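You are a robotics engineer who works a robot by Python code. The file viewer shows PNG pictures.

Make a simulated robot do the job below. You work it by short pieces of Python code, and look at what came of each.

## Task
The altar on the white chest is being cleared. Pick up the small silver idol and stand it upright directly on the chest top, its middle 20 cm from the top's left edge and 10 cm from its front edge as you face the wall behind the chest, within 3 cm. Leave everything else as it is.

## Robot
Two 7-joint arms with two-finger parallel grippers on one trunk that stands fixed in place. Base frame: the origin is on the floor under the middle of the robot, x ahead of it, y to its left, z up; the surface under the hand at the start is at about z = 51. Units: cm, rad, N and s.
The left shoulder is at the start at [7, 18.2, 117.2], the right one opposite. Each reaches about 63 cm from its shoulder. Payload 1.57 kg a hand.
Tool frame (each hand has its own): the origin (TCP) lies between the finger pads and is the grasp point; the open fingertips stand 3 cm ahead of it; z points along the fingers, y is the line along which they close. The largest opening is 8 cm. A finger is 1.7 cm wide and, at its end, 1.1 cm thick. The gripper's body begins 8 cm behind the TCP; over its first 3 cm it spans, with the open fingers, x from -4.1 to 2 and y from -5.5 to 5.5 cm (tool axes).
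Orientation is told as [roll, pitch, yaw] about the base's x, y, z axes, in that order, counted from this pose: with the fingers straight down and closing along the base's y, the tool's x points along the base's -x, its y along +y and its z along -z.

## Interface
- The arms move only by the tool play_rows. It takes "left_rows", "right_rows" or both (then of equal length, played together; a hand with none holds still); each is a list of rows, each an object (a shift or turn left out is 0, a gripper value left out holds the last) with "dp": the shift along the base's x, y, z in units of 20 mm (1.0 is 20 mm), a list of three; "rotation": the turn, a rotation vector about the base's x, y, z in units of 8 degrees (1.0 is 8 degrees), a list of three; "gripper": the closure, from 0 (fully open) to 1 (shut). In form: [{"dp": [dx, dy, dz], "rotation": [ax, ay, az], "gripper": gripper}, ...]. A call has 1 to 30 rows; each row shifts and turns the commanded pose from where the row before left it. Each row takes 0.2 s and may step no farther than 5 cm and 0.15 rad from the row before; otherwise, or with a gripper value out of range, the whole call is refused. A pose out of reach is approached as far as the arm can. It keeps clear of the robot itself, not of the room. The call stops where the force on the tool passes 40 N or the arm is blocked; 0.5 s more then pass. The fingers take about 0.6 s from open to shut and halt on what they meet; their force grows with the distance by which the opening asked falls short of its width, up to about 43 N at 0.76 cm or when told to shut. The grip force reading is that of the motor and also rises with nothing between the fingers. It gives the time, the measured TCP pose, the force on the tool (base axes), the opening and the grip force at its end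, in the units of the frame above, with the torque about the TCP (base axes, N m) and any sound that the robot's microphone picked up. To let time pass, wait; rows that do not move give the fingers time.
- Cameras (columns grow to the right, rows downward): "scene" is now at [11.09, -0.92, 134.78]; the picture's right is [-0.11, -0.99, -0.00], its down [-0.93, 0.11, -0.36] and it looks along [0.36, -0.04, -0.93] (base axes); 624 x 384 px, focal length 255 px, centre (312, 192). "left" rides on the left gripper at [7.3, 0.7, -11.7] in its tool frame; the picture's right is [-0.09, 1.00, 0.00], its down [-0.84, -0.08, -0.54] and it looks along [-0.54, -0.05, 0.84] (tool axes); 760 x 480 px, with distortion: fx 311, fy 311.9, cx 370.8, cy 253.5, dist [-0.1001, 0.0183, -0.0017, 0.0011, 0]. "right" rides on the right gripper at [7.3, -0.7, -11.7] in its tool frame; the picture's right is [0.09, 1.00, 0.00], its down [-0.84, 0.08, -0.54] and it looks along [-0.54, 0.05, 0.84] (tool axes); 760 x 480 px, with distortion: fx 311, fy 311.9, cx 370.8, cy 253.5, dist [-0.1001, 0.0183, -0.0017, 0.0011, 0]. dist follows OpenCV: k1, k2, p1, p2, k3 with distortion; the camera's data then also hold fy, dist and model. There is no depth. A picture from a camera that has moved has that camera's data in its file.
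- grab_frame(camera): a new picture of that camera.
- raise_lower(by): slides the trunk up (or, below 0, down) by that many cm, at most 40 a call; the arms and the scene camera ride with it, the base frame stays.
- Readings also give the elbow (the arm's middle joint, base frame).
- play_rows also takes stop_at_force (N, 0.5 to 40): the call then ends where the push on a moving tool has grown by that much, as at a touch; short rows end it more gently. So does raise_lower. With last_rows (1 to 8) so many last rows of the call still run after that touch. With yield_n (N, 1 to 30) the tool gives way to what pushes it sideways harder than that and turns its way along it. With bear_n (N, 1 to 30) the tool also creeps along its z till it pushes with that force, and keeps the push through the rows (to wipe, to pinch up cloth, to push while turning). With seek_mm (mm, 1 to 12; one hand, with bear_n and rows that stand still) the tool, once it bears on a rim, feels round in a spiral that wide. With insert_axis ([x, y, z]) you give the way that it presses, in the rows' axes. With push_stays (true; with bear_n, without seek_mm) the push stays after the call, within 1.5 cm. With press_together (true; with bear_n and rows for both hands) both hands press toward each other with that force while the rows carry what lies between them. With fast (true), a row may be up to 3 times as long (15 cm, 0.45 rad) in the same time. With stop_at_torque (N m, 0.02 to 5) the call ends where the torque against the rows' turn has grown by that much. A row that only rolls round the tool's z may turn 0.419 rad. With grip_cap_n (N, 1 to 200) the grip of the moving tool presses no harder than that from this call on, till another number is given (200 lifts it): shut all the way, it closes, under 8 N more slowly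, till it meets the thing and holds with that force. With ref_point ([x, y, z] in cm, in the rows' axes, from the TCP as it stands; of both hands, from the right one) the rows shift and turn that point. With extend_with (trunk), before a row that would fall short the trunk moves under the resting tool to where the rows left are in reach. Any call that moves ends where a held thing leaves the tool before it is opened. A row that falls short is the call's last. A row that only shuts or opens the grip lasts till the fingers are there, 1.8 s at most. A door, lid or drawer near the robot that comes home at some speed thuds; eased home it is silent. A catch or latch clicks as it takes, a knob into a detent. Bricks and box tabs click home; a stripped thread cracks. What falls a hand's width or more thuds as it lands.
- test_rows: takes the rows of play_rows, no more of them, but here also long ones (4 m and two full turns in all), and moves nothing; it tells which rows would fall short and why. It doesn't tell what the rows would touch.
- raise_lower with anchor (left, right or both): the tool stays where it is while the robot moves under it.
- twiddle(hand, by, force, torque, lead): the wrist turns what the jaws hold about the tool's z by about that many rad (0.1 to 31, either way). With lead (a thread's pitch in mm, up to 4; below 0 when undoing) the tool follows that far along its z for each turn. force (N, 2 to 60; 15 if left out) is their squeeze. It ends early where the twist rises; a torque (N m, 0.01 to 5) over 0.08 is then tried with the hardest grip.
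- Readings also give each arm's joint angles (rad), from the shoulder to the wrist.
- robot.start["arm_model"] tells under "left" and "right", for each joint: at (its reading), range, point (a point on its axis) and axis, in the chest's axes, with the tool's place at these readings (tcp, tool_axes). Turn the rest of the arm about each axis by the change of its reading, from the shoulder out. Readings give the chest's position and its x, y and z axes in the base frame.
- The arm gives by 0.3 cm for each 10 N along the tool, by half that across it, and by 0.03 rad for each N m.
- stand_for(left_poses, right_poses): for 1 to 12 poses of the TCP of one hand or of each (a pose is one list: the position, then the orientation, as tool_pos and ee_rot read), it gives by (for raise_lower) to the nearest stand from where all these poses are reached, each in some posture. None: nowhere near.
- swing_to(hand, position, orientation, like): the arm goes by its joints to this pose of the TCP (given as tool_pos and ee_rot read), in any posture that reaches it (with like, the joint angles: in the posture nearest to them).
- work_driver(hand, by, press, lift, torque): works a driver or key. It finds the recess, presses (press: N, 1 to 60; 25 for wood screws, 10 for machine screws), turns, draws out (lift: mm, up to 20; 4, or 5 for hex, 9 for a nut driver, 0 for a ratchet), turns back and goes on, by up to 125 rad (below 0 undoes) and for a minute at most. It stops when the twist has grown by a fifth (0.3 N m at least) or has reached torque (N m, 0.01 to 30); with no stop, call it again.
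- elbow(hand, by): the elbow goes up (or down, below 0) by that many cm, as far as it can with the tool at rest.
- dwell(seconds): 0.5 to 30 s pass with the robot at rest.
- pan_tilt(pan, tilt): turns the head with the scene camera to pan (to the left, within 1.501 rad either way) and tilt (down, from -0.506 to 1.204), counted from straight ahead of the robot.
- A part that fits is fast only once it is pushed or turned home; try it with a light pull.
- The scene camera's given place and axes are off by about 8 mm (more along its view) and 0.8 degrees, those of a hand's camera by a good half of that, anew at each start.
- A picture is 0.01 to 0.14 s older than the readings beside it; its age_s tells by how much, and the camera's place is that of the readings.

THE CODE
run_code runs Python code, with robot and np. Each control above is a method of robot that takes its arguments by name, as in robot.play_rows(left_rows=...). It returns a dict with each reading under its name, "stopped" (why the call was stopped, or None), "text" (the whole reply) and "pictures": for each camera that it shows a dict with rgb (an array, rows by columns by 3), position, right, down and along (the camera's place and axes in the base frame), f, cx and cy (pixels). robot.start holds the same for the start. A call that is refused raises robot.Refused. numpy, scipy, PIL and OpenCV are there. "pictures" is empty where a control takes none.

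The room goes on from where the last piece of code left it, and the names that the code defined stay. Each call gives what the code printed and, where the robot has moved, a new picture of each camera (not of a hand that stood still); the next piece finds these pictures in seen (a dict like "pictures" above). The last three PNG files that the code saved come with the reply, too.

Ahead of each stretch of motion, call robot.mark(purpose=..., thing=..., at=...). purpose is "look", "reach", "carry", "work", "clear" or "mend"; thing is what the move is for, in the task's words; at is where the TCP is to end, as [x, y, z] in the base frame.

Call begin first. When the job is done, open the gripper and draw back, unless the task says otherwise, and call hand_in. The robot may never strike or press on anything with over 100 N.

Request:
begin()

```text
The code runs in /workdir/runs/start0.
t: 0.0
left_tool_pos: [22.82, -1.6, 80.44]
left_ee_rot: [0.003, 0.001, 0.0]
left_ft_force: [-0.1, 0.2, 1.0]
left_moment: [0.01, 0.01, -0.02]
left_grip_width: 8.0
left_grip_force: 0.0
left_joint angles: [0.093, -0.127, -0.887, 1.799, -0.009, -1.957, 0.89]
left_elbow: [10.3, 13.62, 96.13]
right_tool_pos: [24.13, -31.61, 82.02]
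right_ee_rot: [0.001, 0.001, 0.002]
right_ft_force: [-0.6, -0.2, 0.5]
right_moment: [-0.02, -0.05, 0.02]
right_grip_width: 7.99
right_grip_force: 0.1
right_joint angles: [-0.129, 1.436, -0.489, 2.042, 1.131, -1.103, 0.602]
right_elbow: [8.34, -39.86, 113.26]
trunk travel left (down, up): [-81.0, 13.0]
chest position: [0.26, -0.22, 117.17]
chest axes: [[1.0, -0.0002, -0.0012], [0.0002, 1.0, 0.0019], [0.0012, -0.0019, 1.0]]
head pan, tilt: [-0.112, 1.201]
at 0 s; pictures: scene, right, left
```

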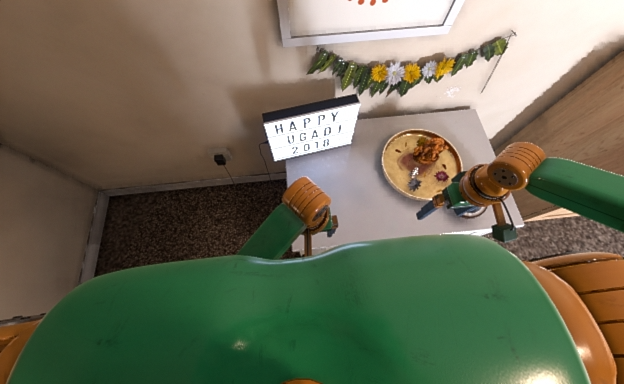

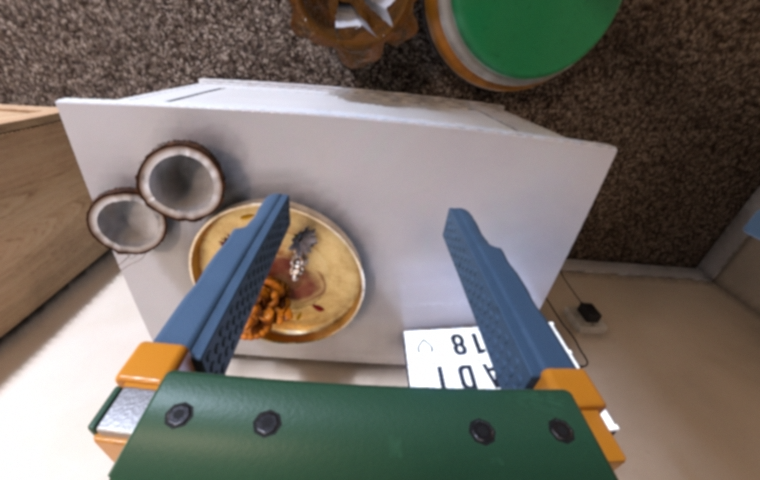

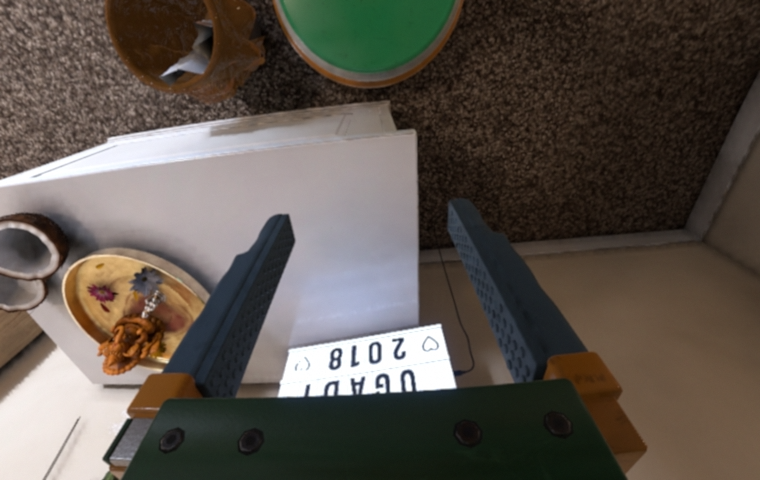

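```python
from PIL import Image
import cv2, os
P=robot.start['pictures']
for k,v in P.items():
    print(k,{a:(b if a!='rgb' else b.shape) for a,b in v.items()})
print(robot.start.keys())
print(robot.start['arm_model'])
def crop(pic,box,s,name):
    im=Image.fromarray(pic['rgb']).crop(box)
    im=im.resize((im.width*s,im.height*s),Image.BICUBIC); im.save(name)
crop(P['scene'],(370,115,490,225),8,'a.png')
crop(P['right'],(180,180,380,360),5,'b.png')
crop(P['left'],(50,230,230,390),6,'c.png')
```

```text
scene {'position': array([ 11.09,  -0.92, 134.78]), 'right': array([-0.1122, -0.9937, -0.0017]), 'down': array([-0.9266,  0.1052, -0.3611]), 'along': array([ 0.359 , -0.0389, -0.9325]), 'f': 254.6, 'cx': 312.0, 'cy': 192.0, 'age_s': 0.024, 'rgb': (384, 624, 3)}
right {'position': array([ 16.86, -32.25,  93.66]), 'right': array([-9.370e-02,  9.956e-01,  7.000e-04]), 'down': array([0.8375, 0.0784, 0.5409]), 'along': array([ 0.5383,  0.0512, -0.8411]), 'f': 311.0, 'cx': 370.8, 'cy': 253.5, 'fy': 311.9, 'dist': array([-0.1001,  0.0183, -0.0017,  0.0011,  0.    ]), 'model': 'radial', 'age_s': 0.029, 'rgb': (480, 760, 3)}
left {'position': array([15.43, -0.9 , 92.23]), 'right': array([ 9.220e-02,  9.957e-01, -2.000e-04]), 'down': array([ 0.8379, -0.0775,  0.5404]), 'along': array([ 0.538 , -0.05  , -0.8415]), 'f': 311.0, 'cx': 370.8, 'cy': 253.5, 'fy': 311.9, 'dist': array([-0.1001,  0.0183, -0.0017,  0.0011,  0.    ]), 'model': 'radial', 'age_s': 0.027, 'rgb': (480, 760, 3)}
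dict_keys(['stopped', 'text', 't', 'left_tool_pos', 'left_ee_rot', 'left_ft_force', 'left_moment', 'left_grip_width', 'left_grip_force', 'left_joint angles', 'left_elbow', 'right_tool_pos', 'right_ee_rot', 'right_ft_force', 'right_moment', 'right_grip_width', 'right_grip_force', 'right_joint angles', 'right_elbow', 'trunk travel left (down, up)', 'chest position', 'chest axes', 'head pan, tilt', 'pictures', 'arm_model'])
{'left': {'at': [0.09233, -0.12741, -0.8875, 1.79891, -0.00873, -1.95564, 0.89082], 'range': [[-1.15192, 2.96706], [-0.40143, 2.56563], [-2.56563, 2.56563], [0.03491, 2.51327], [-2.86234, 2.86234], [-2.00713, 2.00713], [-3.00197, 3.00197]], 'point': [[6.86, 13.2, -0.04], [6.86, 18.42, -0.05], [7.47, 17.58, -6.52], [10.27, 13.89, -21.26], [14.55, 8.57, -20.89], [22.53, -1.3, -15.72], [22.54, -1.31, -21.22]], 'axis': [[0.0, -1.0, 0.0019], [0.9956, 0.0002, 0.0933], [-0.0926, 0.1288, 0.9873], [-0.7796, -0.6263, 0.0086], [-0.5825, 0.7199, -0.3775], [-0.7775, -0.6288, 0.0006], [-0.001, 0.0022, 1.0]], 'slides': [False, False, False, False, False, False, False], 'tcp': [22.55, -1.34, -36.72], 'tool_axes': [[-1.0, -0.0001, -0.001], [-0.0001, 1.0, -0.0022], [0.001, -0.0022, -1.0]]}, 'right': {'at': [-0.12881, 1.43588, -0.48852, 2.04116, 1.13062, -1.10322, 0.60127], 'range': [[-1.15192, 2.96706], [-0.40143, 2.56563], [-2.56563, 2.56563], [0.03491, 2.51327], [-2.86234, 2.86234], [-2.00713, 2.00713], [-3.00197, 3.00197]], 'point': [[6.86, -12.76, 0.01], [6.86, -17.98, 0.02], [6.75, -24.48, -0.84], [8.32, -39.49, -4.14], [13.86, -38.15, -7.89], [23.95, -31.23, -14.09], [23.95, -31.25, -19.59]], 'axis': [[0.0, -1.0, 0.0019], [-0.9919, 0.0002, 0.1273], [-0.0171, -0.9912, -0.1315], [0.5768, -0.1172, 0.8084], [0.7357, 0.5046, -0.4518], [0.5668, -0.8238, 0.003], [0.0007, -0.0032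, -1.0]], 'slides': [False, False, False, False, False, False, False], 'tcp': [23.96, -31.3, -35.09], 'tool_axes': [[-1.0, -0.0014, -0.0007], [-0.0014, 1.0, -0.0032], [0.0007, -0.0032, -1.0]]}}
at 0 s; pictures: a.png, b.png, c.png
```

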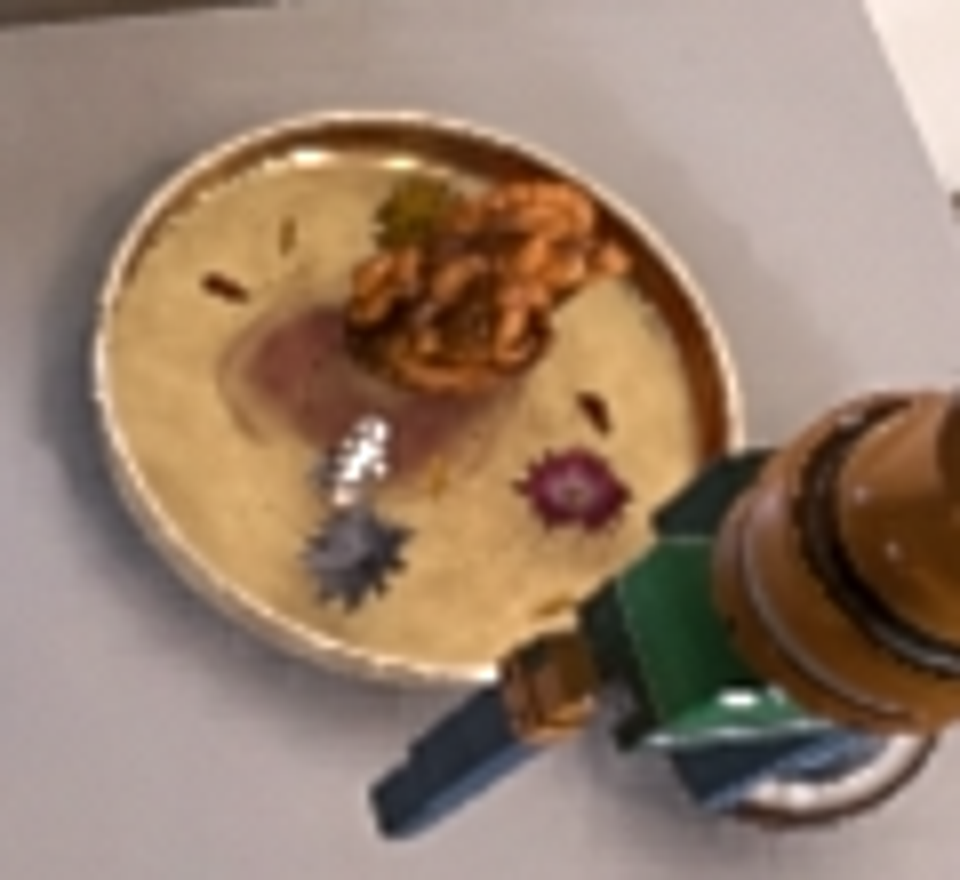

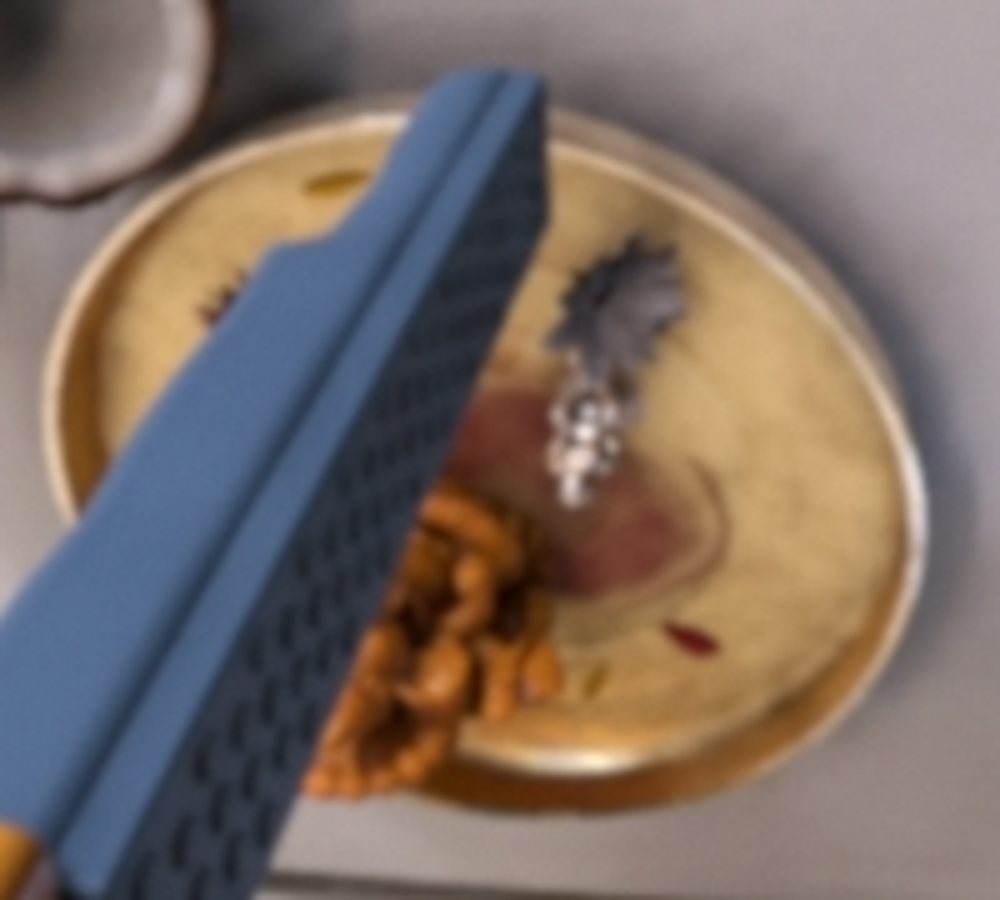

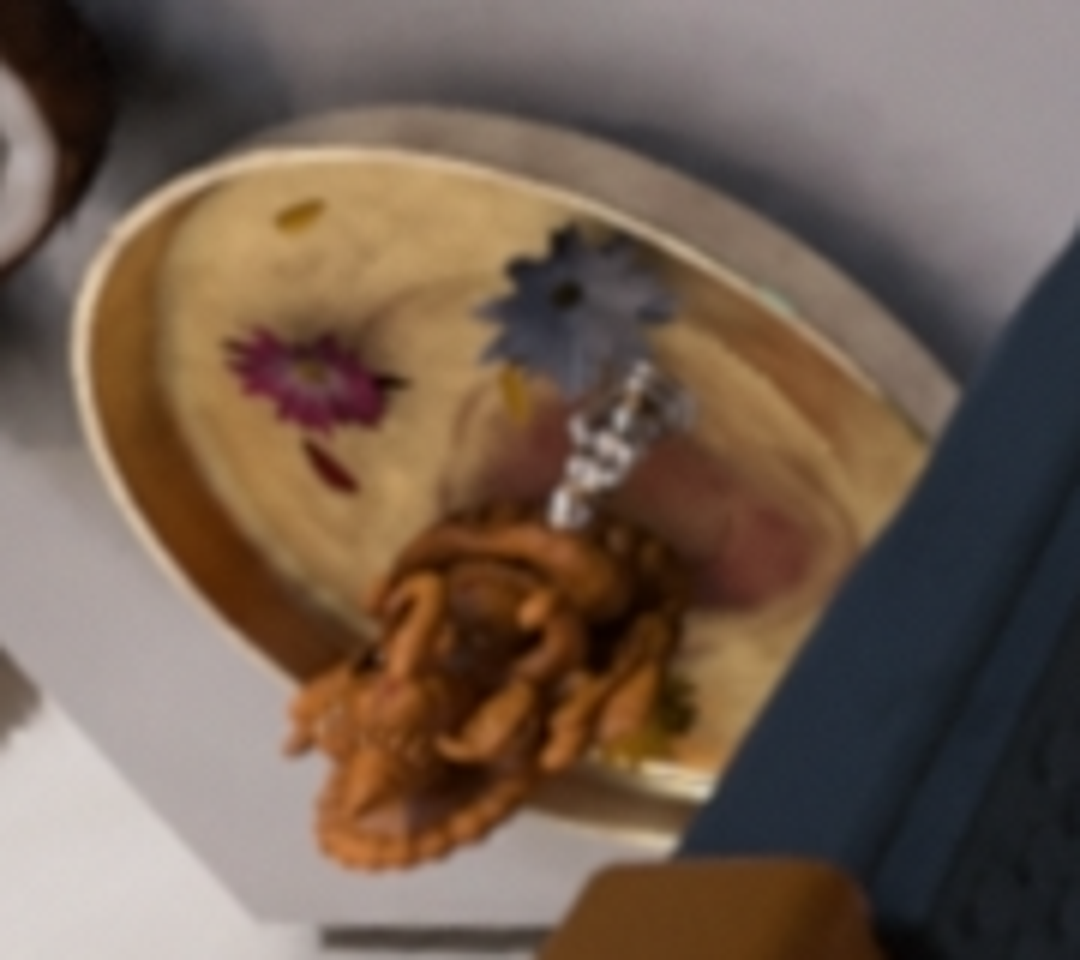

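```python
def ray(p,uv):
    u,v=uv
    if 'dist' in p:
        K=np.array([[p['f'],0,p['cx']],[0,p['fy'],p['cy']],[0,0,1.]])
        x,y=cv2.undistortPointsIter(np.array([[[u,v]]],float),K,np.array(p['dist']),None,None,(3,100,1e-9))[0,0]
    else:
        x,y=(u-p['cx'])/p['f'],(v-p['cy'])/p['f']
    d=x*np.array(p['right'])+y*np.array(p['down'])+np.array(p['along'])
    return np.array(p['position'],float),d/np.linalg.norm(d)
def onz(p,uv,z):
    o,d=ray(p,uv); return o+d*(z-o[2])/d[2]
def proj(p,X):
    X=np.atleast_2d(X)-np.array(p['position'])
    c=np.stack([X@p['right'],X@p['down'],X@p['along']],1)
    K=np.array([[p['f'],0,p['cx']],[0,p.get('fy',p['f']),p['cy']],[0,0,1.]])
    return cv2.projectPoints(c,np.zeros(3),np.zeros(3),K,np.array(p.get('dist',np.zeros(5))))[0][:,0]
def tri(obs):
    A=np.zeros((3,3));b=np.zeros(3);R=[]
    for p,uv in obs:
        o,d=ray(p,uv);M=np.eye(3)-np.outer(d,d);A+=M;b+=M@o;R.append((o,M))
    X=np.linalg.solve(A,b)
    return X.round(2),[round(float(np.linalg.norm(M@(X-o))),2) for o,M in R]
S,R,L=P['scene'],P['right'],P['left']
def s_(x,y): return (370+x/8-.5,115+y/8-.5)
def r_(x,y): return (180+x/5-.5,180+y/5-.5)
def l_(x,y): return (50+x/6-.5,230+y/6-.5)
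print('idol top',tri([(S,s_(374,422)),(R,r_(572,500)),(L,l_(563,522))]))
print('petal red',tri([(S,s_(225,288)),(R,r_(691,640))]))
print('petal red2',tri([(S,s_(595,412)),(L,l_(331,467))]))
print('petal yellow',tri([(S,s_(553,607)),(R,r_(335,184)),(L,l_(300,215))]))
print('pink flower',tri([(S,s_(573,490)),(L,l_(312,372))]))
print('grey flower',tri([(S,s_(357,555)),(R,r_(603,297)),(L,l_(567,293))]))
print('orange top',tri([(S,s_(570,195)),(R,r_(345,790)),(L,l_(365,862))]))
print('FL',tri([(R,(616,147)),(L,(416,130))]))
print('FR',tri([(R,(56,100)),(S,(523,225))]))
print('BR',tri([(L,(93,383)),(S,(475,108))]))
for z in (50,51,52):
    print(z,'R',onz(R,(616,147),z),onz(R,(56,100),z),onz(R,(541,305),z),'L',onz(L,(416,130),z),onz(L,(419,320),z),onz(L,(0,187),z))
crop(S,(240,80,540,280),4,'a.png')
crop(R,(0,0,760,480),2,'b.png')
crop(L,(0,0,760,480),2,'c.png')
```

```text
idol top (array([ 45.77, -40.57,  57.69]), [0.46, 0.41, 0.41])
petal red (array([ 56.08, -38.13,  51.69]), [0.13, 0.13])
petal red2 (array([ 46.55, -51.44,  54.49]), [0.05, 0.05])
petal yellow (array([ 38.3 , -48.2 ,  53.13]), [0.41, 0.37, 0.33])
pink flower (array([ 42.7 , -49.07,  55.05]), [0.03, 0.03])
grey flower (array([ 41.11, -40.23,  53.88]), [0.6, 0.44, 0.38])
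orange top (array([ 52.02, -46.76,  64.03]), [0.55, 0.46, 0.43])
FL (array([23.64,  4.17, 50.03]), [0.34, 0.34])
FR (array([ 22.21, -65.51,  60.15]), [0.02, 0.02])
BR (array([ 70.76, -72.21,  52.92]), [0.09, 0.09])
50 R [23.30935286  4.10829142 50.        ] [ 23.85014468 -75.58575858  50.        ] [53.55312331  4.34771835 50.        ] L [23.99211466  4.20643406 50.        ] [58.0714799   4.26544161 50.        ] [ 24.57324499 -61.51446255  50.        ]
51 R [23.1616352   3.27553165 51.        ] [ 23.69004059 -74.59318509  51.        ] [52.71269447  3.50947469 51.        ] L [23.78936508  4.08551448 51.        ] [57.06173612  4.14312473 51.        ] [ 24.35673434 -60.07912126  51.        ]
52 R [23.01391755  2.44277188 52.        ] [ 23.5299365 -73.6006116  52.       ] [51.87226562  2.67123102 52.        ] L [23.58661551  3.96459489 52.        ] [56.05199234  4.02080786 52.        ] [ 24.14022368 -58.64377997  52.        ]
at 0 s; pictures: a.png, b.png, c.png
```

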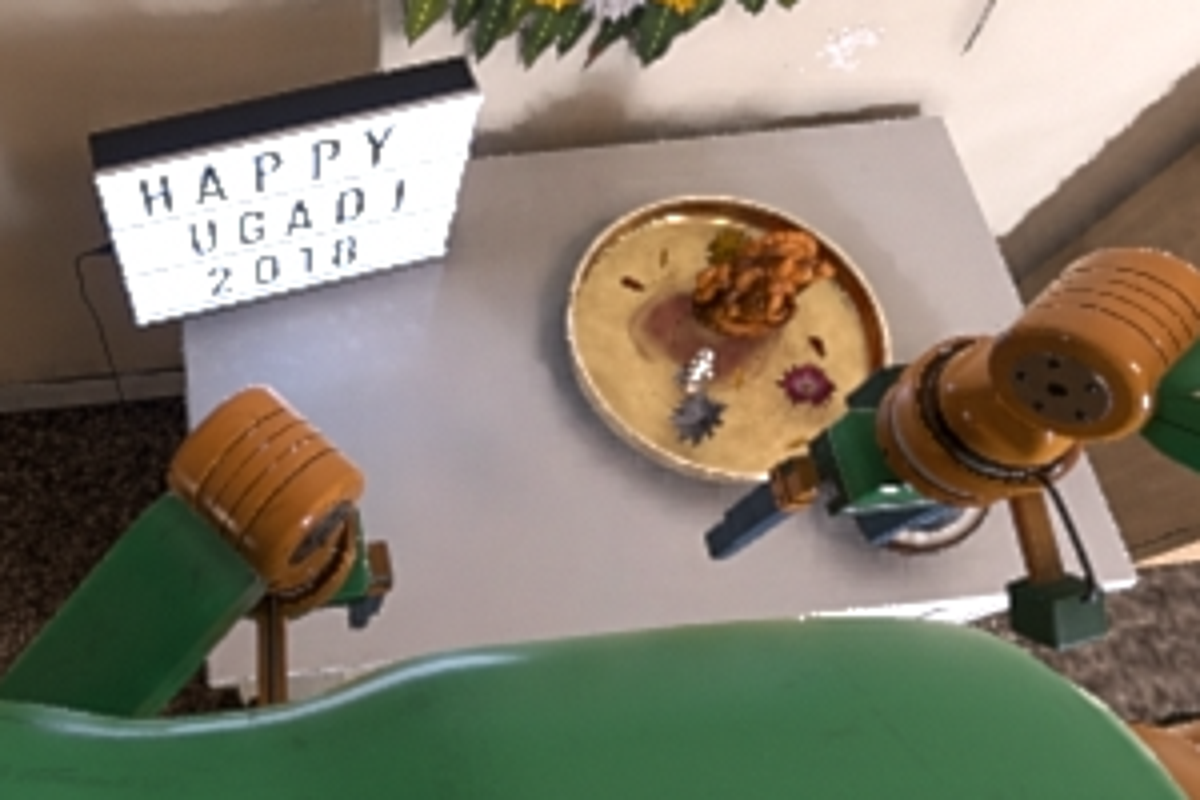

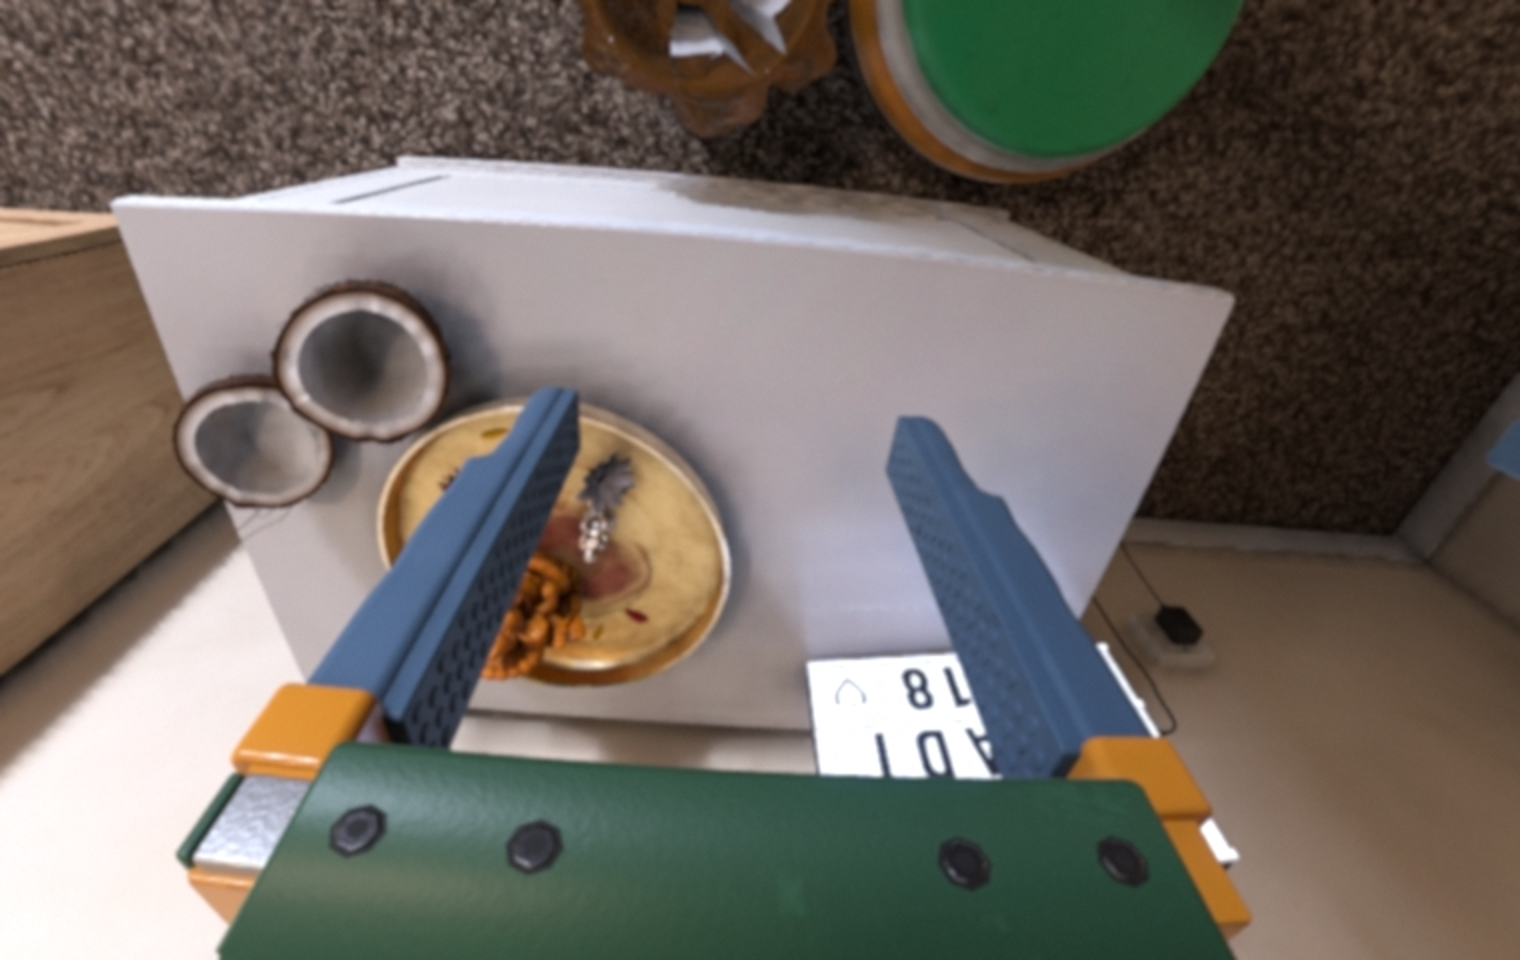

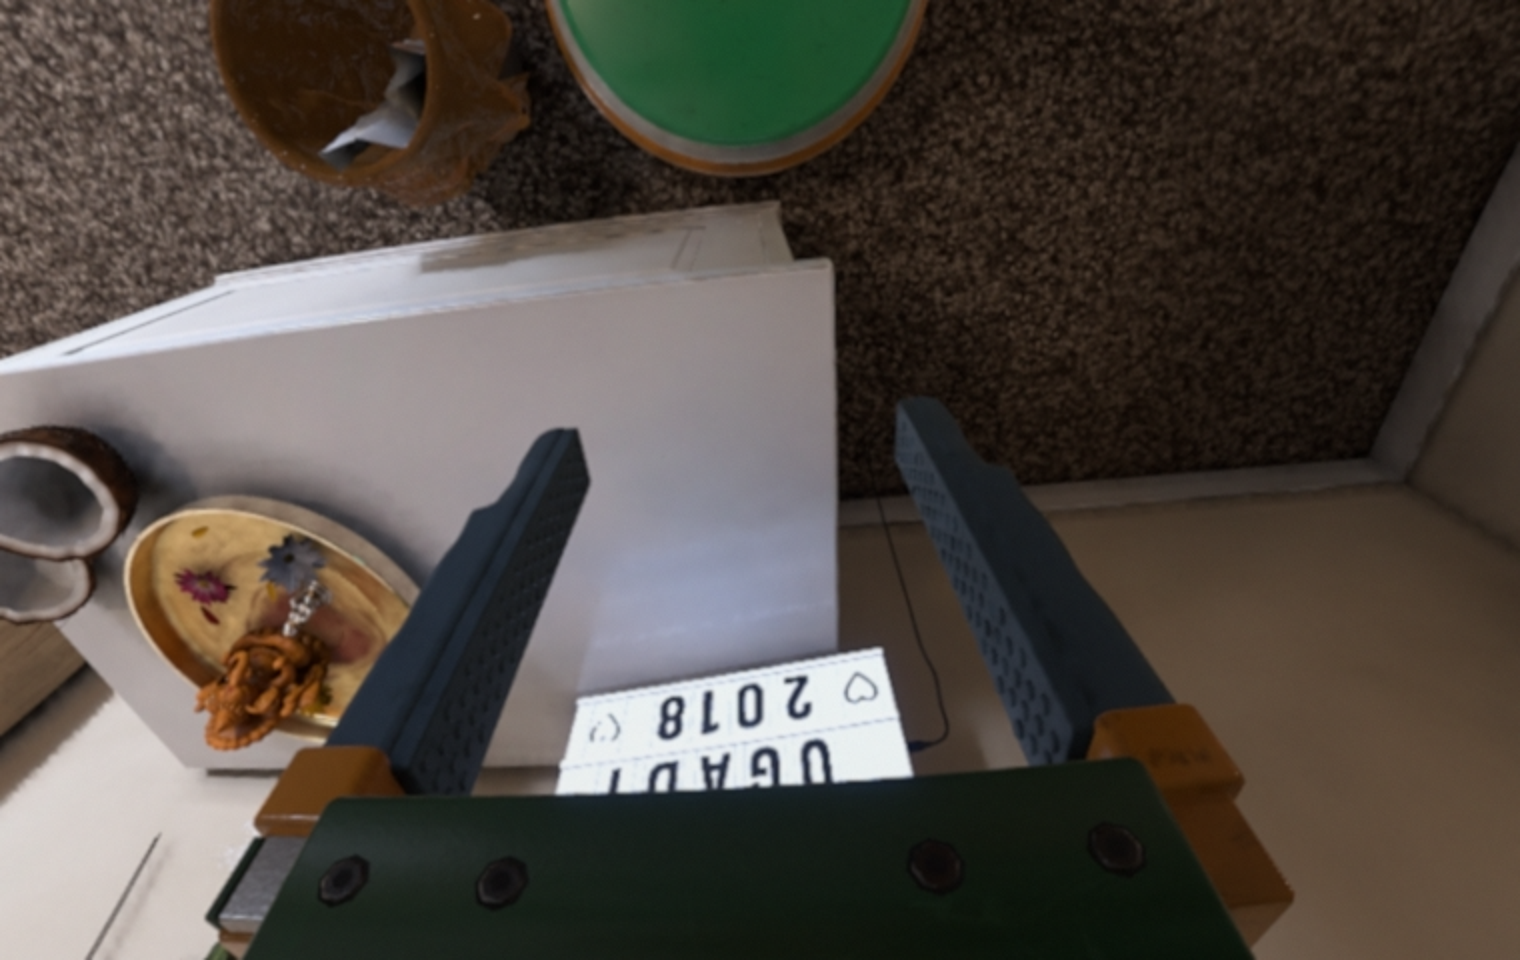

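```python
from scipy.spatial.transform import Rotation as Rot
for pit in (0,-0.3,-0.45,-0.6):
  for yaw in (0,-0.3):
    zz=Rot.from_euler('xyz',[0,pit,yaw]).apply([0,0,-1])
    g=np.array([45.5,-40.5,55.5]); p=np.array([34,-16,55.])
    poses=[list(g)+[0,pit,yaw],list(g-11*zz)+[0,pit,yaw],list(g+[0,0,7])+[0,pit,yaw],list(p)+[0,pit,yaw],list(p-10*zz)+[0,pit,yaw]]
    poses=[[float(x) for x in q] for q in poses]
    r=robot.stand_for(right_poses=poses)
    print(pit,yaw,r['text'] if isinstance(r,dict) else r)
# top view rectification
def ortho(p,z,x0,x1,y0,y1,s):
    xs=np.arange(x1,x0,-1/s); ys=np.arange(y1,y0,-1/s)
    X,Y=np.meshgrid(xs,ys,indexing='ij')
    uv=proj(p,np.stack([X.ravel(),Y.ravel(),np.full(X.size,z)],1)).reshape(X.shape+(2,)).astype(np.float32)
    im=cv2.remap(p['rgb'],uv[...,0],uv[...,1],cv2.INTER_CUBIC)
    return im
def grid(im,x0,x1,y0,y1,s,step):
    im=im.copy()
    for x in range(int(np.ceil(x0/step))*step,int(x1)+1,step):
        r=int((x1-x)*s); cv2.line(im,(0,r),(im.shape[1],r),(0,255,255),1); cv2.putText(im,str(x),(2,r-2),0,.45,(255,0,0),1)
    for y in range(int(np.ceil(y0/step))*step,int(y1)+1,step):
        c=int((y1-y)*s); cv2.line(im,(c,0),(c,im.shape[0]),(0,255,255),1); cv2.putText(im,str(y),(c+2,12),0,.45,(255,0,0),1)
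    return im
for n,p in zip('abc',(S,R,L)):
    Image.fromarray(grid(ortho(p,51,15,80,-80,15,12),15,80,-80,15,12,10)).save(n+'.png')
```

```text
0 0 by: None
0 -0.3 by: None
-0.3 0 by: -40.0
-0.3 -0.3 by: -40.0
-0.45 0 by: -50.0
-0.45 -0.3 by: -50.0
-0.6 0 by: None
-0.6 -0.3 by: -50.0
at 0 s; pictures: scene, a.png, b.png, c.png
```

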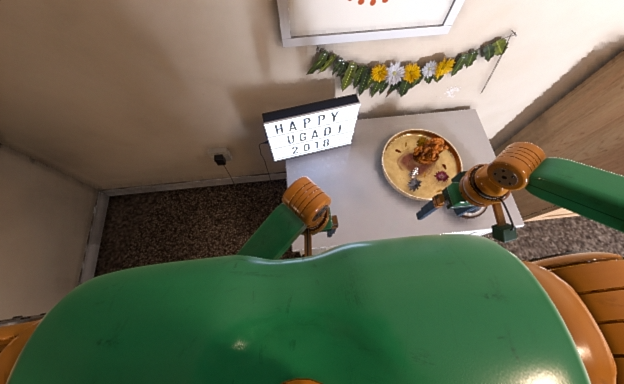

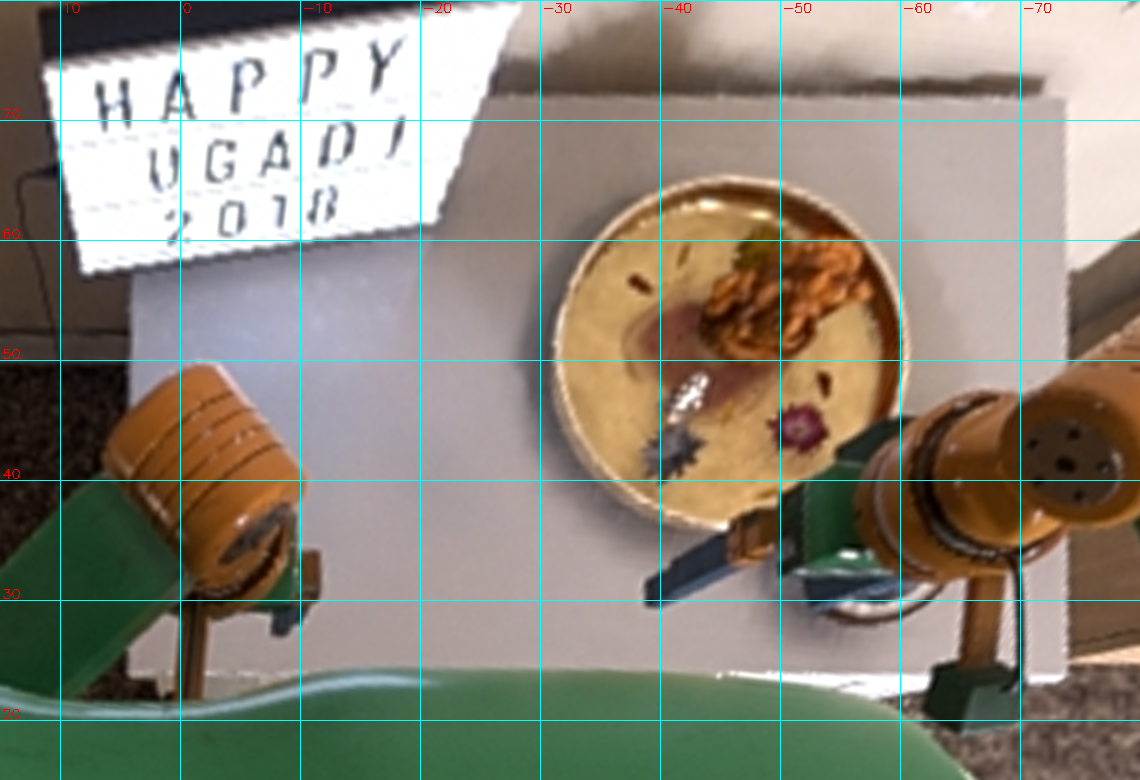

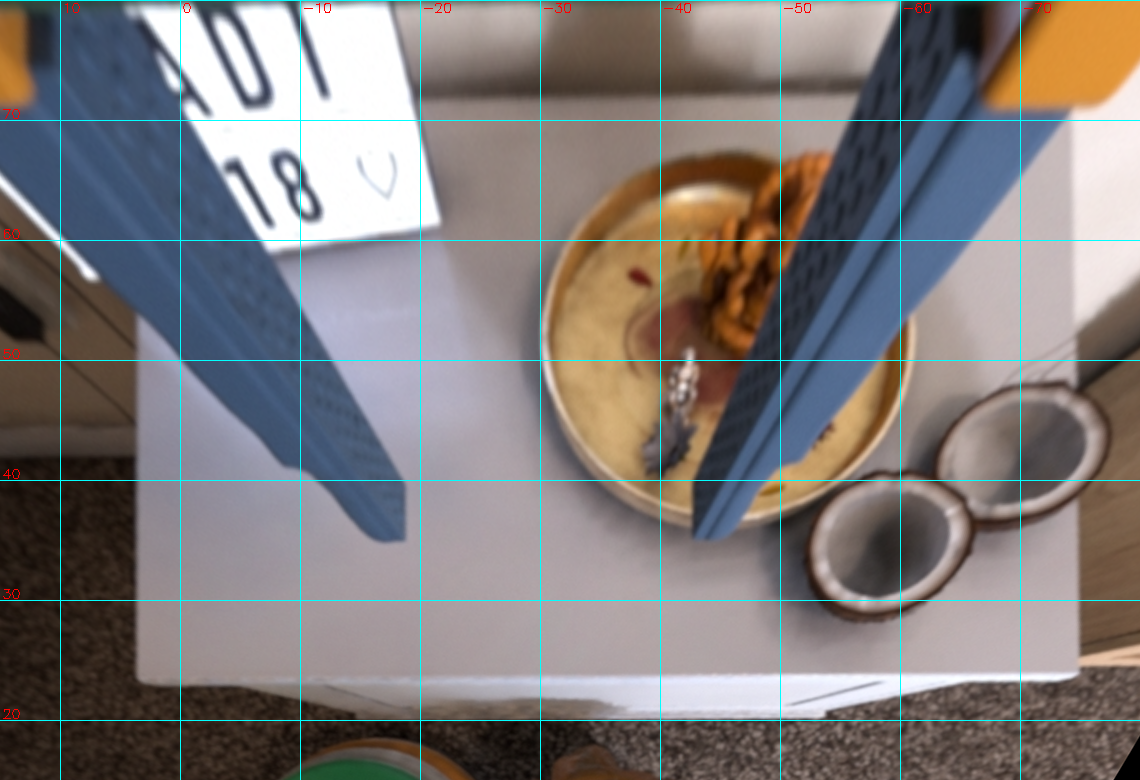

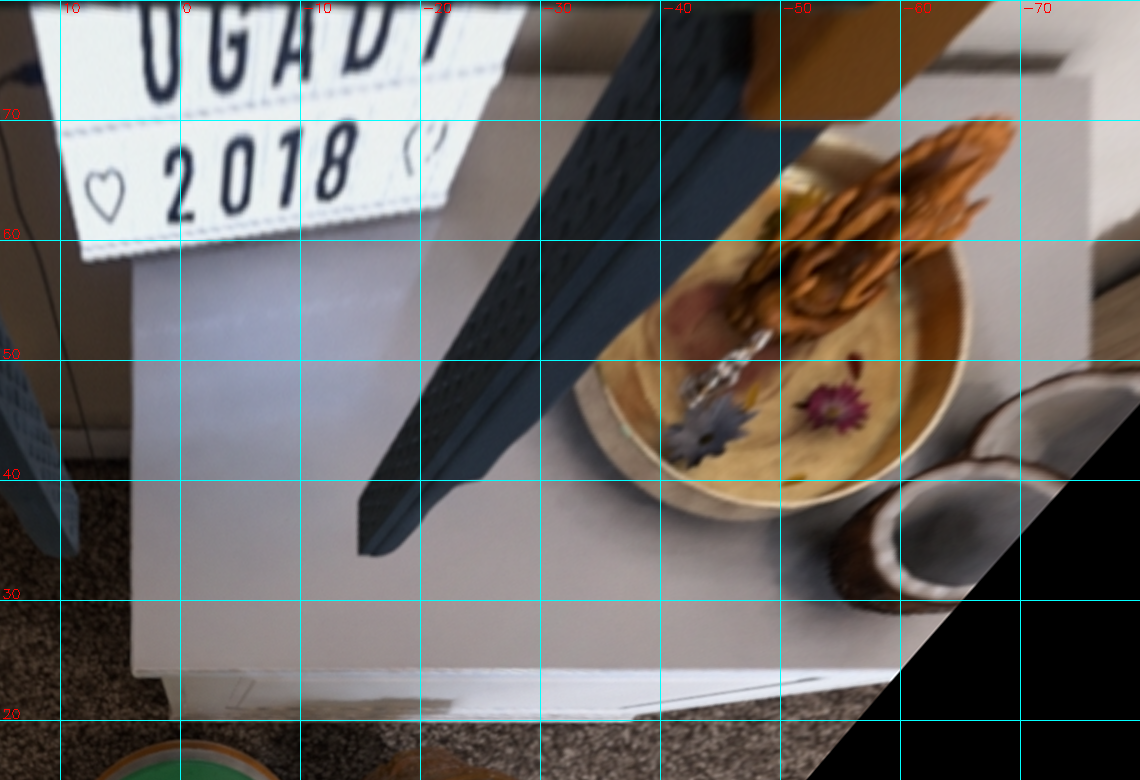

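```python
from scipy.optimize import least_squares
AM=robot.start['arm_model']
C0=np.array(robot.start['chest position']); CA=np.array(robot.start['chest axes'])
def fk(h,q,dz=0):
    m=AM[h]; Rm=np.eye(3); t=np.zeros(3); pts=[]
    for i in range(7):
        p=np.array(m['point'][i]); a=np.array(m['axis'][i]); a=a/np.linalg.norm(a)
        pts.append(Rm@p+t)
        r=Rot.from_rotvec(a*(q[i]-m['at'][i])).as_matrix()
        t=t+Rm@(p-r@p); Rm=Rm@r
    tcp=Rm@np.array(m['tcp'])+t; T=Rm@np.array(m['tool_axes']).T
    c=C0+[0,0,dz]
    return CA.T@tcp+c, CA.T@T, np.array(pts)@CA+c
def ik(h,pos,eul,dz,q0=None):
    m=AM[h]; q0=np.array(m['at'] if q0 is None else q0); lo,hi=np.array(m['range']).T
    Tt=Rot.from_euler('xyz',eul).as_matrix()@np.diag([-1,1,-1.])
    def f(q):
        p,T,_=fk(h,q,dz)
        return np.r_[p-pos,20*Rot.from_matrix(T@Tt.T).as_rotvec(),0.05*(q-q0)]
    r=least_squares(f,np.clip(q0,lo+1e-3,hi-1e-3),bounds=(lo,hi))
    return r.x,np.linalg.norm(r.fun[:6])
np.set_printoptions(precision=2,suppress=True,linewidth=160)
for pit,yaw in ((-0.3,0),(-0.5,0),(-0.5,-0.3),(-0.7,0),(-0.7,-0.3)):
    e=[0,pit,yaw]
    for nm,pp in (('g',[45.5,-40.5,55.5]),('p',[34,-16,55.])):
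        r=robot.stand_for(right_poses=[pp+e])
        print(pit,yaw,nm,r['text'])
        for dz in (-20,-25,-30):
            q,er=ik('right',np.array(pp),e,dz); print('   ',dz,round(er,2),q,fk('right',q,dz)[2][3])
```

```text
-0.3 0 g by: -40.0
    -20 1.97 [ 0.86  0.56 -0.48  0.21  1.   -0.81 -0.6 ] [ 22.81 -28.96  86.19]
    -25 0.21 [ 0.99  0.61 -0.59  0.22  1.05 -0.98 -0.59] [ 23.69 -29.72  83.51]
    -30 0.0 [ 0.88  0.81 -0.62  0.73  1.06 -1.2  -0.3 ] [ 20.59 -33.2   78.45]
-0.3 0 p by: -20.0
    -20 0.0 [ 0.22  0.6  -0.82  1.75  0.35 -1.26  0.82] [ 12.8  -29.1   78.95]
    -25 0.0 [ 0.28  0.67 -0.8   1.97  0.44 -1.46  0.87] [ 13.66 -30.55  75.21]
    -30 0.0 [ 0.39  0.72 -0.77  2.15  0.56 -1.64  0.93] [ 15.17 -31.5   71.65]
-0.5 0 g by: -40.0
    -20 0.53 [ 0.77  0.58 -0.39  0.21  1.22 -0.67 -0.84] [ 21.59 -29.55  85.16]
    -25 0.0 [ 0.6   0.83 -0.54  0.81  1.17 -0.83 -0.36] [ 17.49 -33.54  80.35]
    -30 0.0 [ 0.58  0.97 -0.51  1.07  1.15 -0.97 -0.18] [ 16.01 -35.58  77.1 ]
-0.5 0 p by: -20.0
    -20 0.0 [ 0.02  0.59 -0.75  1.83  0.05 -1.09  0.9 ] [  9.19 -29.09  78.19]
    -25 0.0 [ 0.07  0.68 -0.75  2.07  0.15 -1.3   0.92] [ 10.07 -30.78  74.39]
    -30 0.0 [ 0.17  0.75 -0.73  2.27  0.27 -1.51  0.95] [ 11.7  -31.93  70.64]
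-0.5 -0.3 g by: -40.0
    -20 0.0 [ 0.66  0.65 -0.64  0.53  0.99 -0.62 -0.02] [ 19.74 -30.3   83.86]
    -25 0.0 [ 0.56  0.84 -0.61  0.98  0.89 -0.83  0.26] [ 16.93 -33.66  80.03]
    -30 0.0 [ 0.56  0.96 -0.55  1.21  0.9  -1.01  0.35] [ 15.91 -35.43  76.75]
-0.5 -0.3 p by: -20.0
    -20 0.0 [ 0.07  0.48 -0.8   1.79 -0.08 -1.28  1.2 ] [ 10.04 -26.87  77.19]
    -25 0.0 [ 0.12  0.55 -0.8   2.03  0.01 -1.5   1.19] [ 11.03 -28.28  73.04]
    -30 0.0 [ 0.23  0.6  -0.8   2.22  0.12 -1.72  1.2 ] [ 12.92 -29.16  69.03]
-0.7 0 g by: -40.0
    -20 0.01 [ 0.55  0.62 -0.24  0.4   1.47 -0.55 -1.06] [ 18.47 -30.38  82.84]
    -25 0.0 [ 0.36  0.89 -0.45  0.97  1.29 -0.57 -0.4 ] [ 14.19 -34.52  79.27]
    -30 0.0 [ 0.32  1.05 -0.44  1.24  1.22 -0.66 -0.15] [ 12.74 -36.71  76.76]
-0.7 0 p by: -20.0
    -20 0.0 [-0.18  0.52 -0.64  1.82 -0.28 -0.87  0.97] [  5.32 -27.85  77.5 ]
    -25 0.0 [-0.15  0.64 -0.67  2.09 -0.18 -1.09  0.96] [  6.11 -30.07  73.7 ]
    -30 0.0 [-0.07  0.73 -0.68  2.32 -0.07 -1.31  0.96] [  7.62 -31.63  69.79]
-0.7 -0.3 g by: -40.0
    -20 0.0 [ 0.44  0.72 -0.62  0.8   0.77 -0.38  0.3 ] [ 16.06 -31.7   82.31]
    -25 0.0 [ 0.34  0.89 -0.52  1.17  0.67 -0.6   0.5 ] [ 13.79 -34.41  78.92]
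    -30 0.0 [ 0.31  1.02 -0.46  1.4   0.71 -0.77  0.57] [ 12.8  -36.29  76.07]
-0.7 -0.3 p by: -20.0
    -20 0.0 [-0.05  0.44 -0.82  1.76 -0.43 -1.16  1.34] [  7.54 -26.04  76.64]
    -25 0.0 [-0.03  0.51 -0.81  2.03 -0.34 -1.37  1.25] [  7.98 -27.44  72.25]
    -30 0.0 [ 0.04  0.56 -0.82  2.25 -0.25 -1.6   1.2 ] [  9.51 -28.34  67.82]
at 0 s; pictures: scene
```

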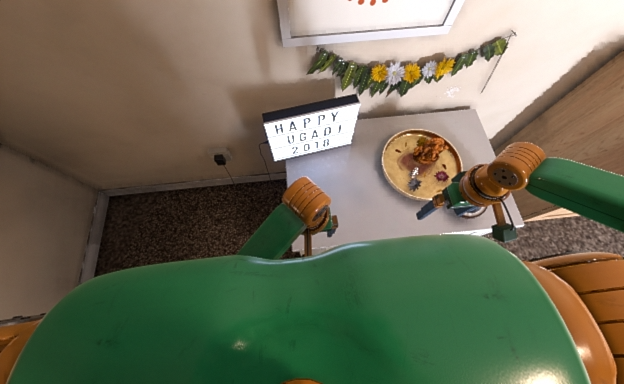

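```python
def ease(n):
    t=np.arange(n+1)/n
    return 0.5-0.5*np.cos(np.pi*t)
def mkrows(ps,Rs,gs=None):
    rows=[]
    for i in range(1,len(ps)):
        r={'dp':[float(x) for x in (ps[i]-ps[i-1])/2],'rotation':[float(x) for x in (Rs[i]*Rs[i-1].inv()).as_rotvec()/np.radians(8)]}
        if gs is not None: r['gripper']=float(gs[i])
        rows.append(r)
    return rows
def line(p0,e0,p1,e1,n,g0=None,g1=None):
    s=ease(n); p0=np.array(p0,float);p1=np.array(p1,float)
    R0=Rot.from_euler('xyz',e0);dv=(Rot.from_euler('xyz',e1)*R0.inv()).as_rotvec()
    return mkrows([p0+(p1-p0)*a for a in s],[Rot.from_rotvec(dv*a)*R0 for a in s],None if g0 is None else [g0+(g1-g0)*a for a in s])
st=robot.start
E=[0,-0.5,-0.25]
rr=line(st['right_tool_pos'],st['right_ee_rot'],[41.0,-39.4,86.5],E,10,0,0.28)
lr=line(st['left_tool_pos'],st['left_ee_rot'],[22.8,13,80.4],st['left_ee_rot'],10)
print(robot.test_rows(left_rows=lr,right_rows=rr)['text'])
print(ik('left',np.array([22.8,13,80.4]),[0,0,0],0))
print(ik('right',np.array([41,-39.4,86.5]),E,0))
```

```text
every row is in reach
(array([-0.1 ,  0.34, -0.51,  2.22,  0.26, -1.94,  0.66]), np.float64(0.0002057410328261436))
(array([ 0.25,  1.18, -0.43,  1.57,  0.95, -0.97,  0.5 ]), np.float64(0.00021391041186768155))
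at 0 s; pictures: scene
```

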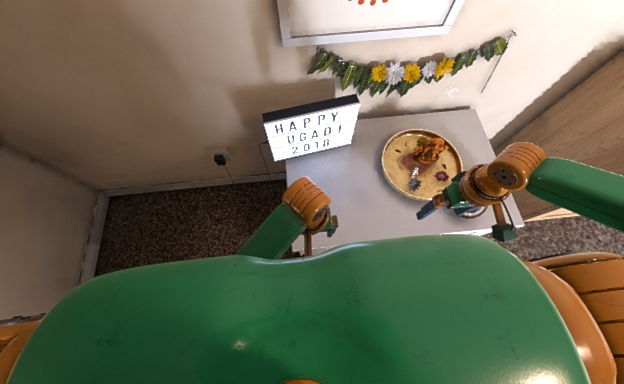

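```python
robot.mark(purpose='reach',thing='small silver idol',at=[41.0,-39.4,63.5])
r1=robot.play_rows(left_rows=lr,right_rows=rr)
print(r1['text'])
if r1['stopped'] is None and np.linalg.norm(np.array(r1['right_tool_pos'])-[41,-39.4,86.5])<1 and r1['left_tool_pos'][1]>11:
    r2=robot.raise_lower(by=-23)
    print(r2['text'])
```

```text
t: 3.1
left_tool_pos: [22.62, 13.03, 80.6]
left_ee_rot: [0.003, 0.001, 0.0]
left_ft_force: [0.7, -0.3, -0.5]
left_moment: [-0.01, 0.01, 0.02]
left_grip_width: 8.0
left_grip_force: 0.0
left_joint angles: [-0.105, 0.353, -0.513, 2.224, 0.269, -1.941, 0.665]
left_elbow: [6.88, 24.7, 96.43]
right_tool_pos: [40.93, -39.22, 86.36]
right_ee_rot: [0.003, -0.497, -0.254]
right_ft_force: [0.1, 0.1, 0.0]
right_moment: [0.05, 0.01, 0.01]
right_grip_width: 5.79
right_grip_force: 0.2
right_joint angles: [0.225, 1.159, -0.387, 1.58, 0.935, -0.991, 0.496]
right_elbow: [11.34, -37.92, 108.6]
left joints allow a turn about the tool's z of: [5.061, -1.745]
right joints allow a turn about the tool's z of: [4.887, -3.665]
trunk travel left (down, up): [-81.0, 13.0]
chest position: [0.24, -0.19, 117.17]
chest axes: [[1.0, 0.0, -0.0015], [0.0, 1.0, 0.0012], [0.0015, -0.0012, 1.0]]
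head pan, tilt: [-0.112, 1.201]
t: 6.4
left_tool_pos: [22.62, 13.1, 57.65]
left_ee_rot: [0.003, 0.001, 0.0]
left_ft_force: [-0.2, -0.3, -0.2]
left_moment: [0.01, -0.02, 0.03]
left_grip_width: 8.0
left_grip_force: 0.1
left_joint angles: [-0.099, 0.361, -0.52, 2.224, 0.278, -1.937, 0.675]
left_elbow: [6.81, 24.79, 73.55]
right_tool_pos: [41.02, -39.25, 63.57]
right_ee_rot: [0.003, -0.497, -0.254]
right_ft_force: [-0.5, 0.7, -0.2]
right_moment: [0.0, 0.01, 0.05]
right_grip_width: 5.79
right_grip_force: 0.0
right_joint angles: [0.22, 1.159, -0.379, 1.581, 0.937, -0.995, 0.492]
right_elbow: [11.26, -37.86, 85.37]
trunk travel left (down, up): [-58.0, 36.0]
chest position: [0.17, -0.09, 94.33]
chest axes: [[1.0, 0.0, -0.0014], [0.0, 1.0, 0.0011], [0.0014, -0.0011, 1.0]]
head pan, tilt: [-0.112, 1.201]
at 6 s; pictures: scene, right, left
```

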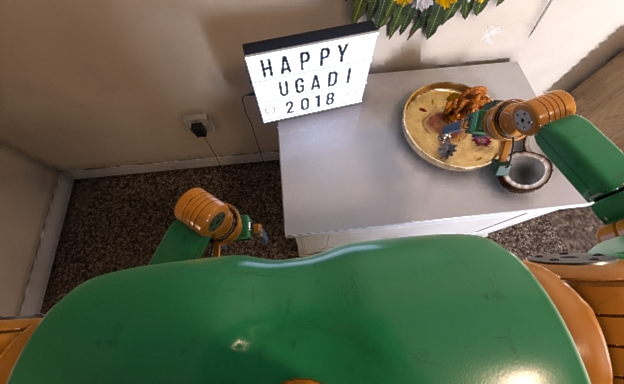

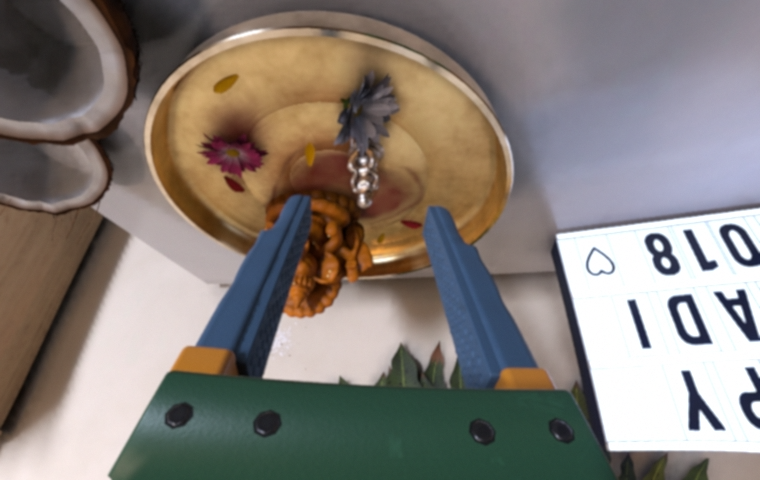

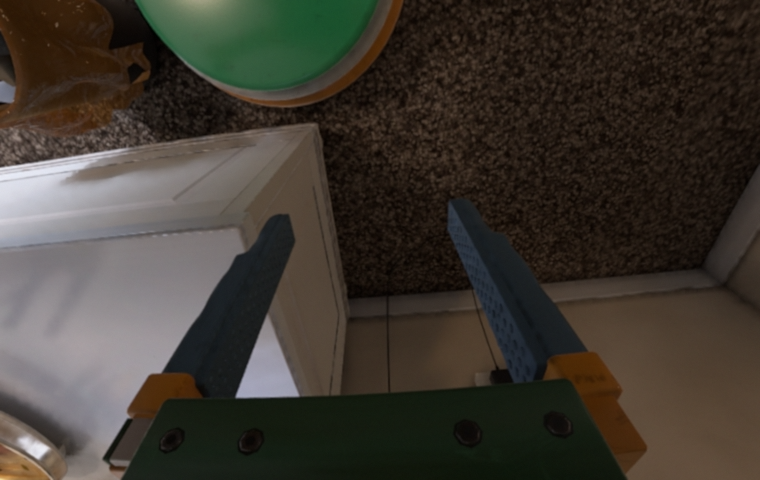

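```python
S2,R2,L2=seen['scene'],seen['right'],seen['left']
def avg(cam,n=6):
    fs=[robot.grab_frame(camera=cam)['pictures'][cam] for _ in range(n)]
    p=dict(fs[0]); p['rgb']=np.mean([f['rgb'] for f in fs],0).round().astype(np.uint8); return p
print(R2['position'],R2['along'],S2['position'],L2['position'])
crop(R2,(320,120,410,220),10,'a.png')
crop(S2,(395,75,515,180),9,'b.png')
crop(R2,(130,0,530,330),3,'c.png')
```

```text
[ 29.01 -36.96  70.39] [ 0.86 -0.17 -0.48] [ 11.09  -0.79 111.83] [15.31 13.76 69.27]
at 6 s; pictures: a.png, b.png, c.png
```

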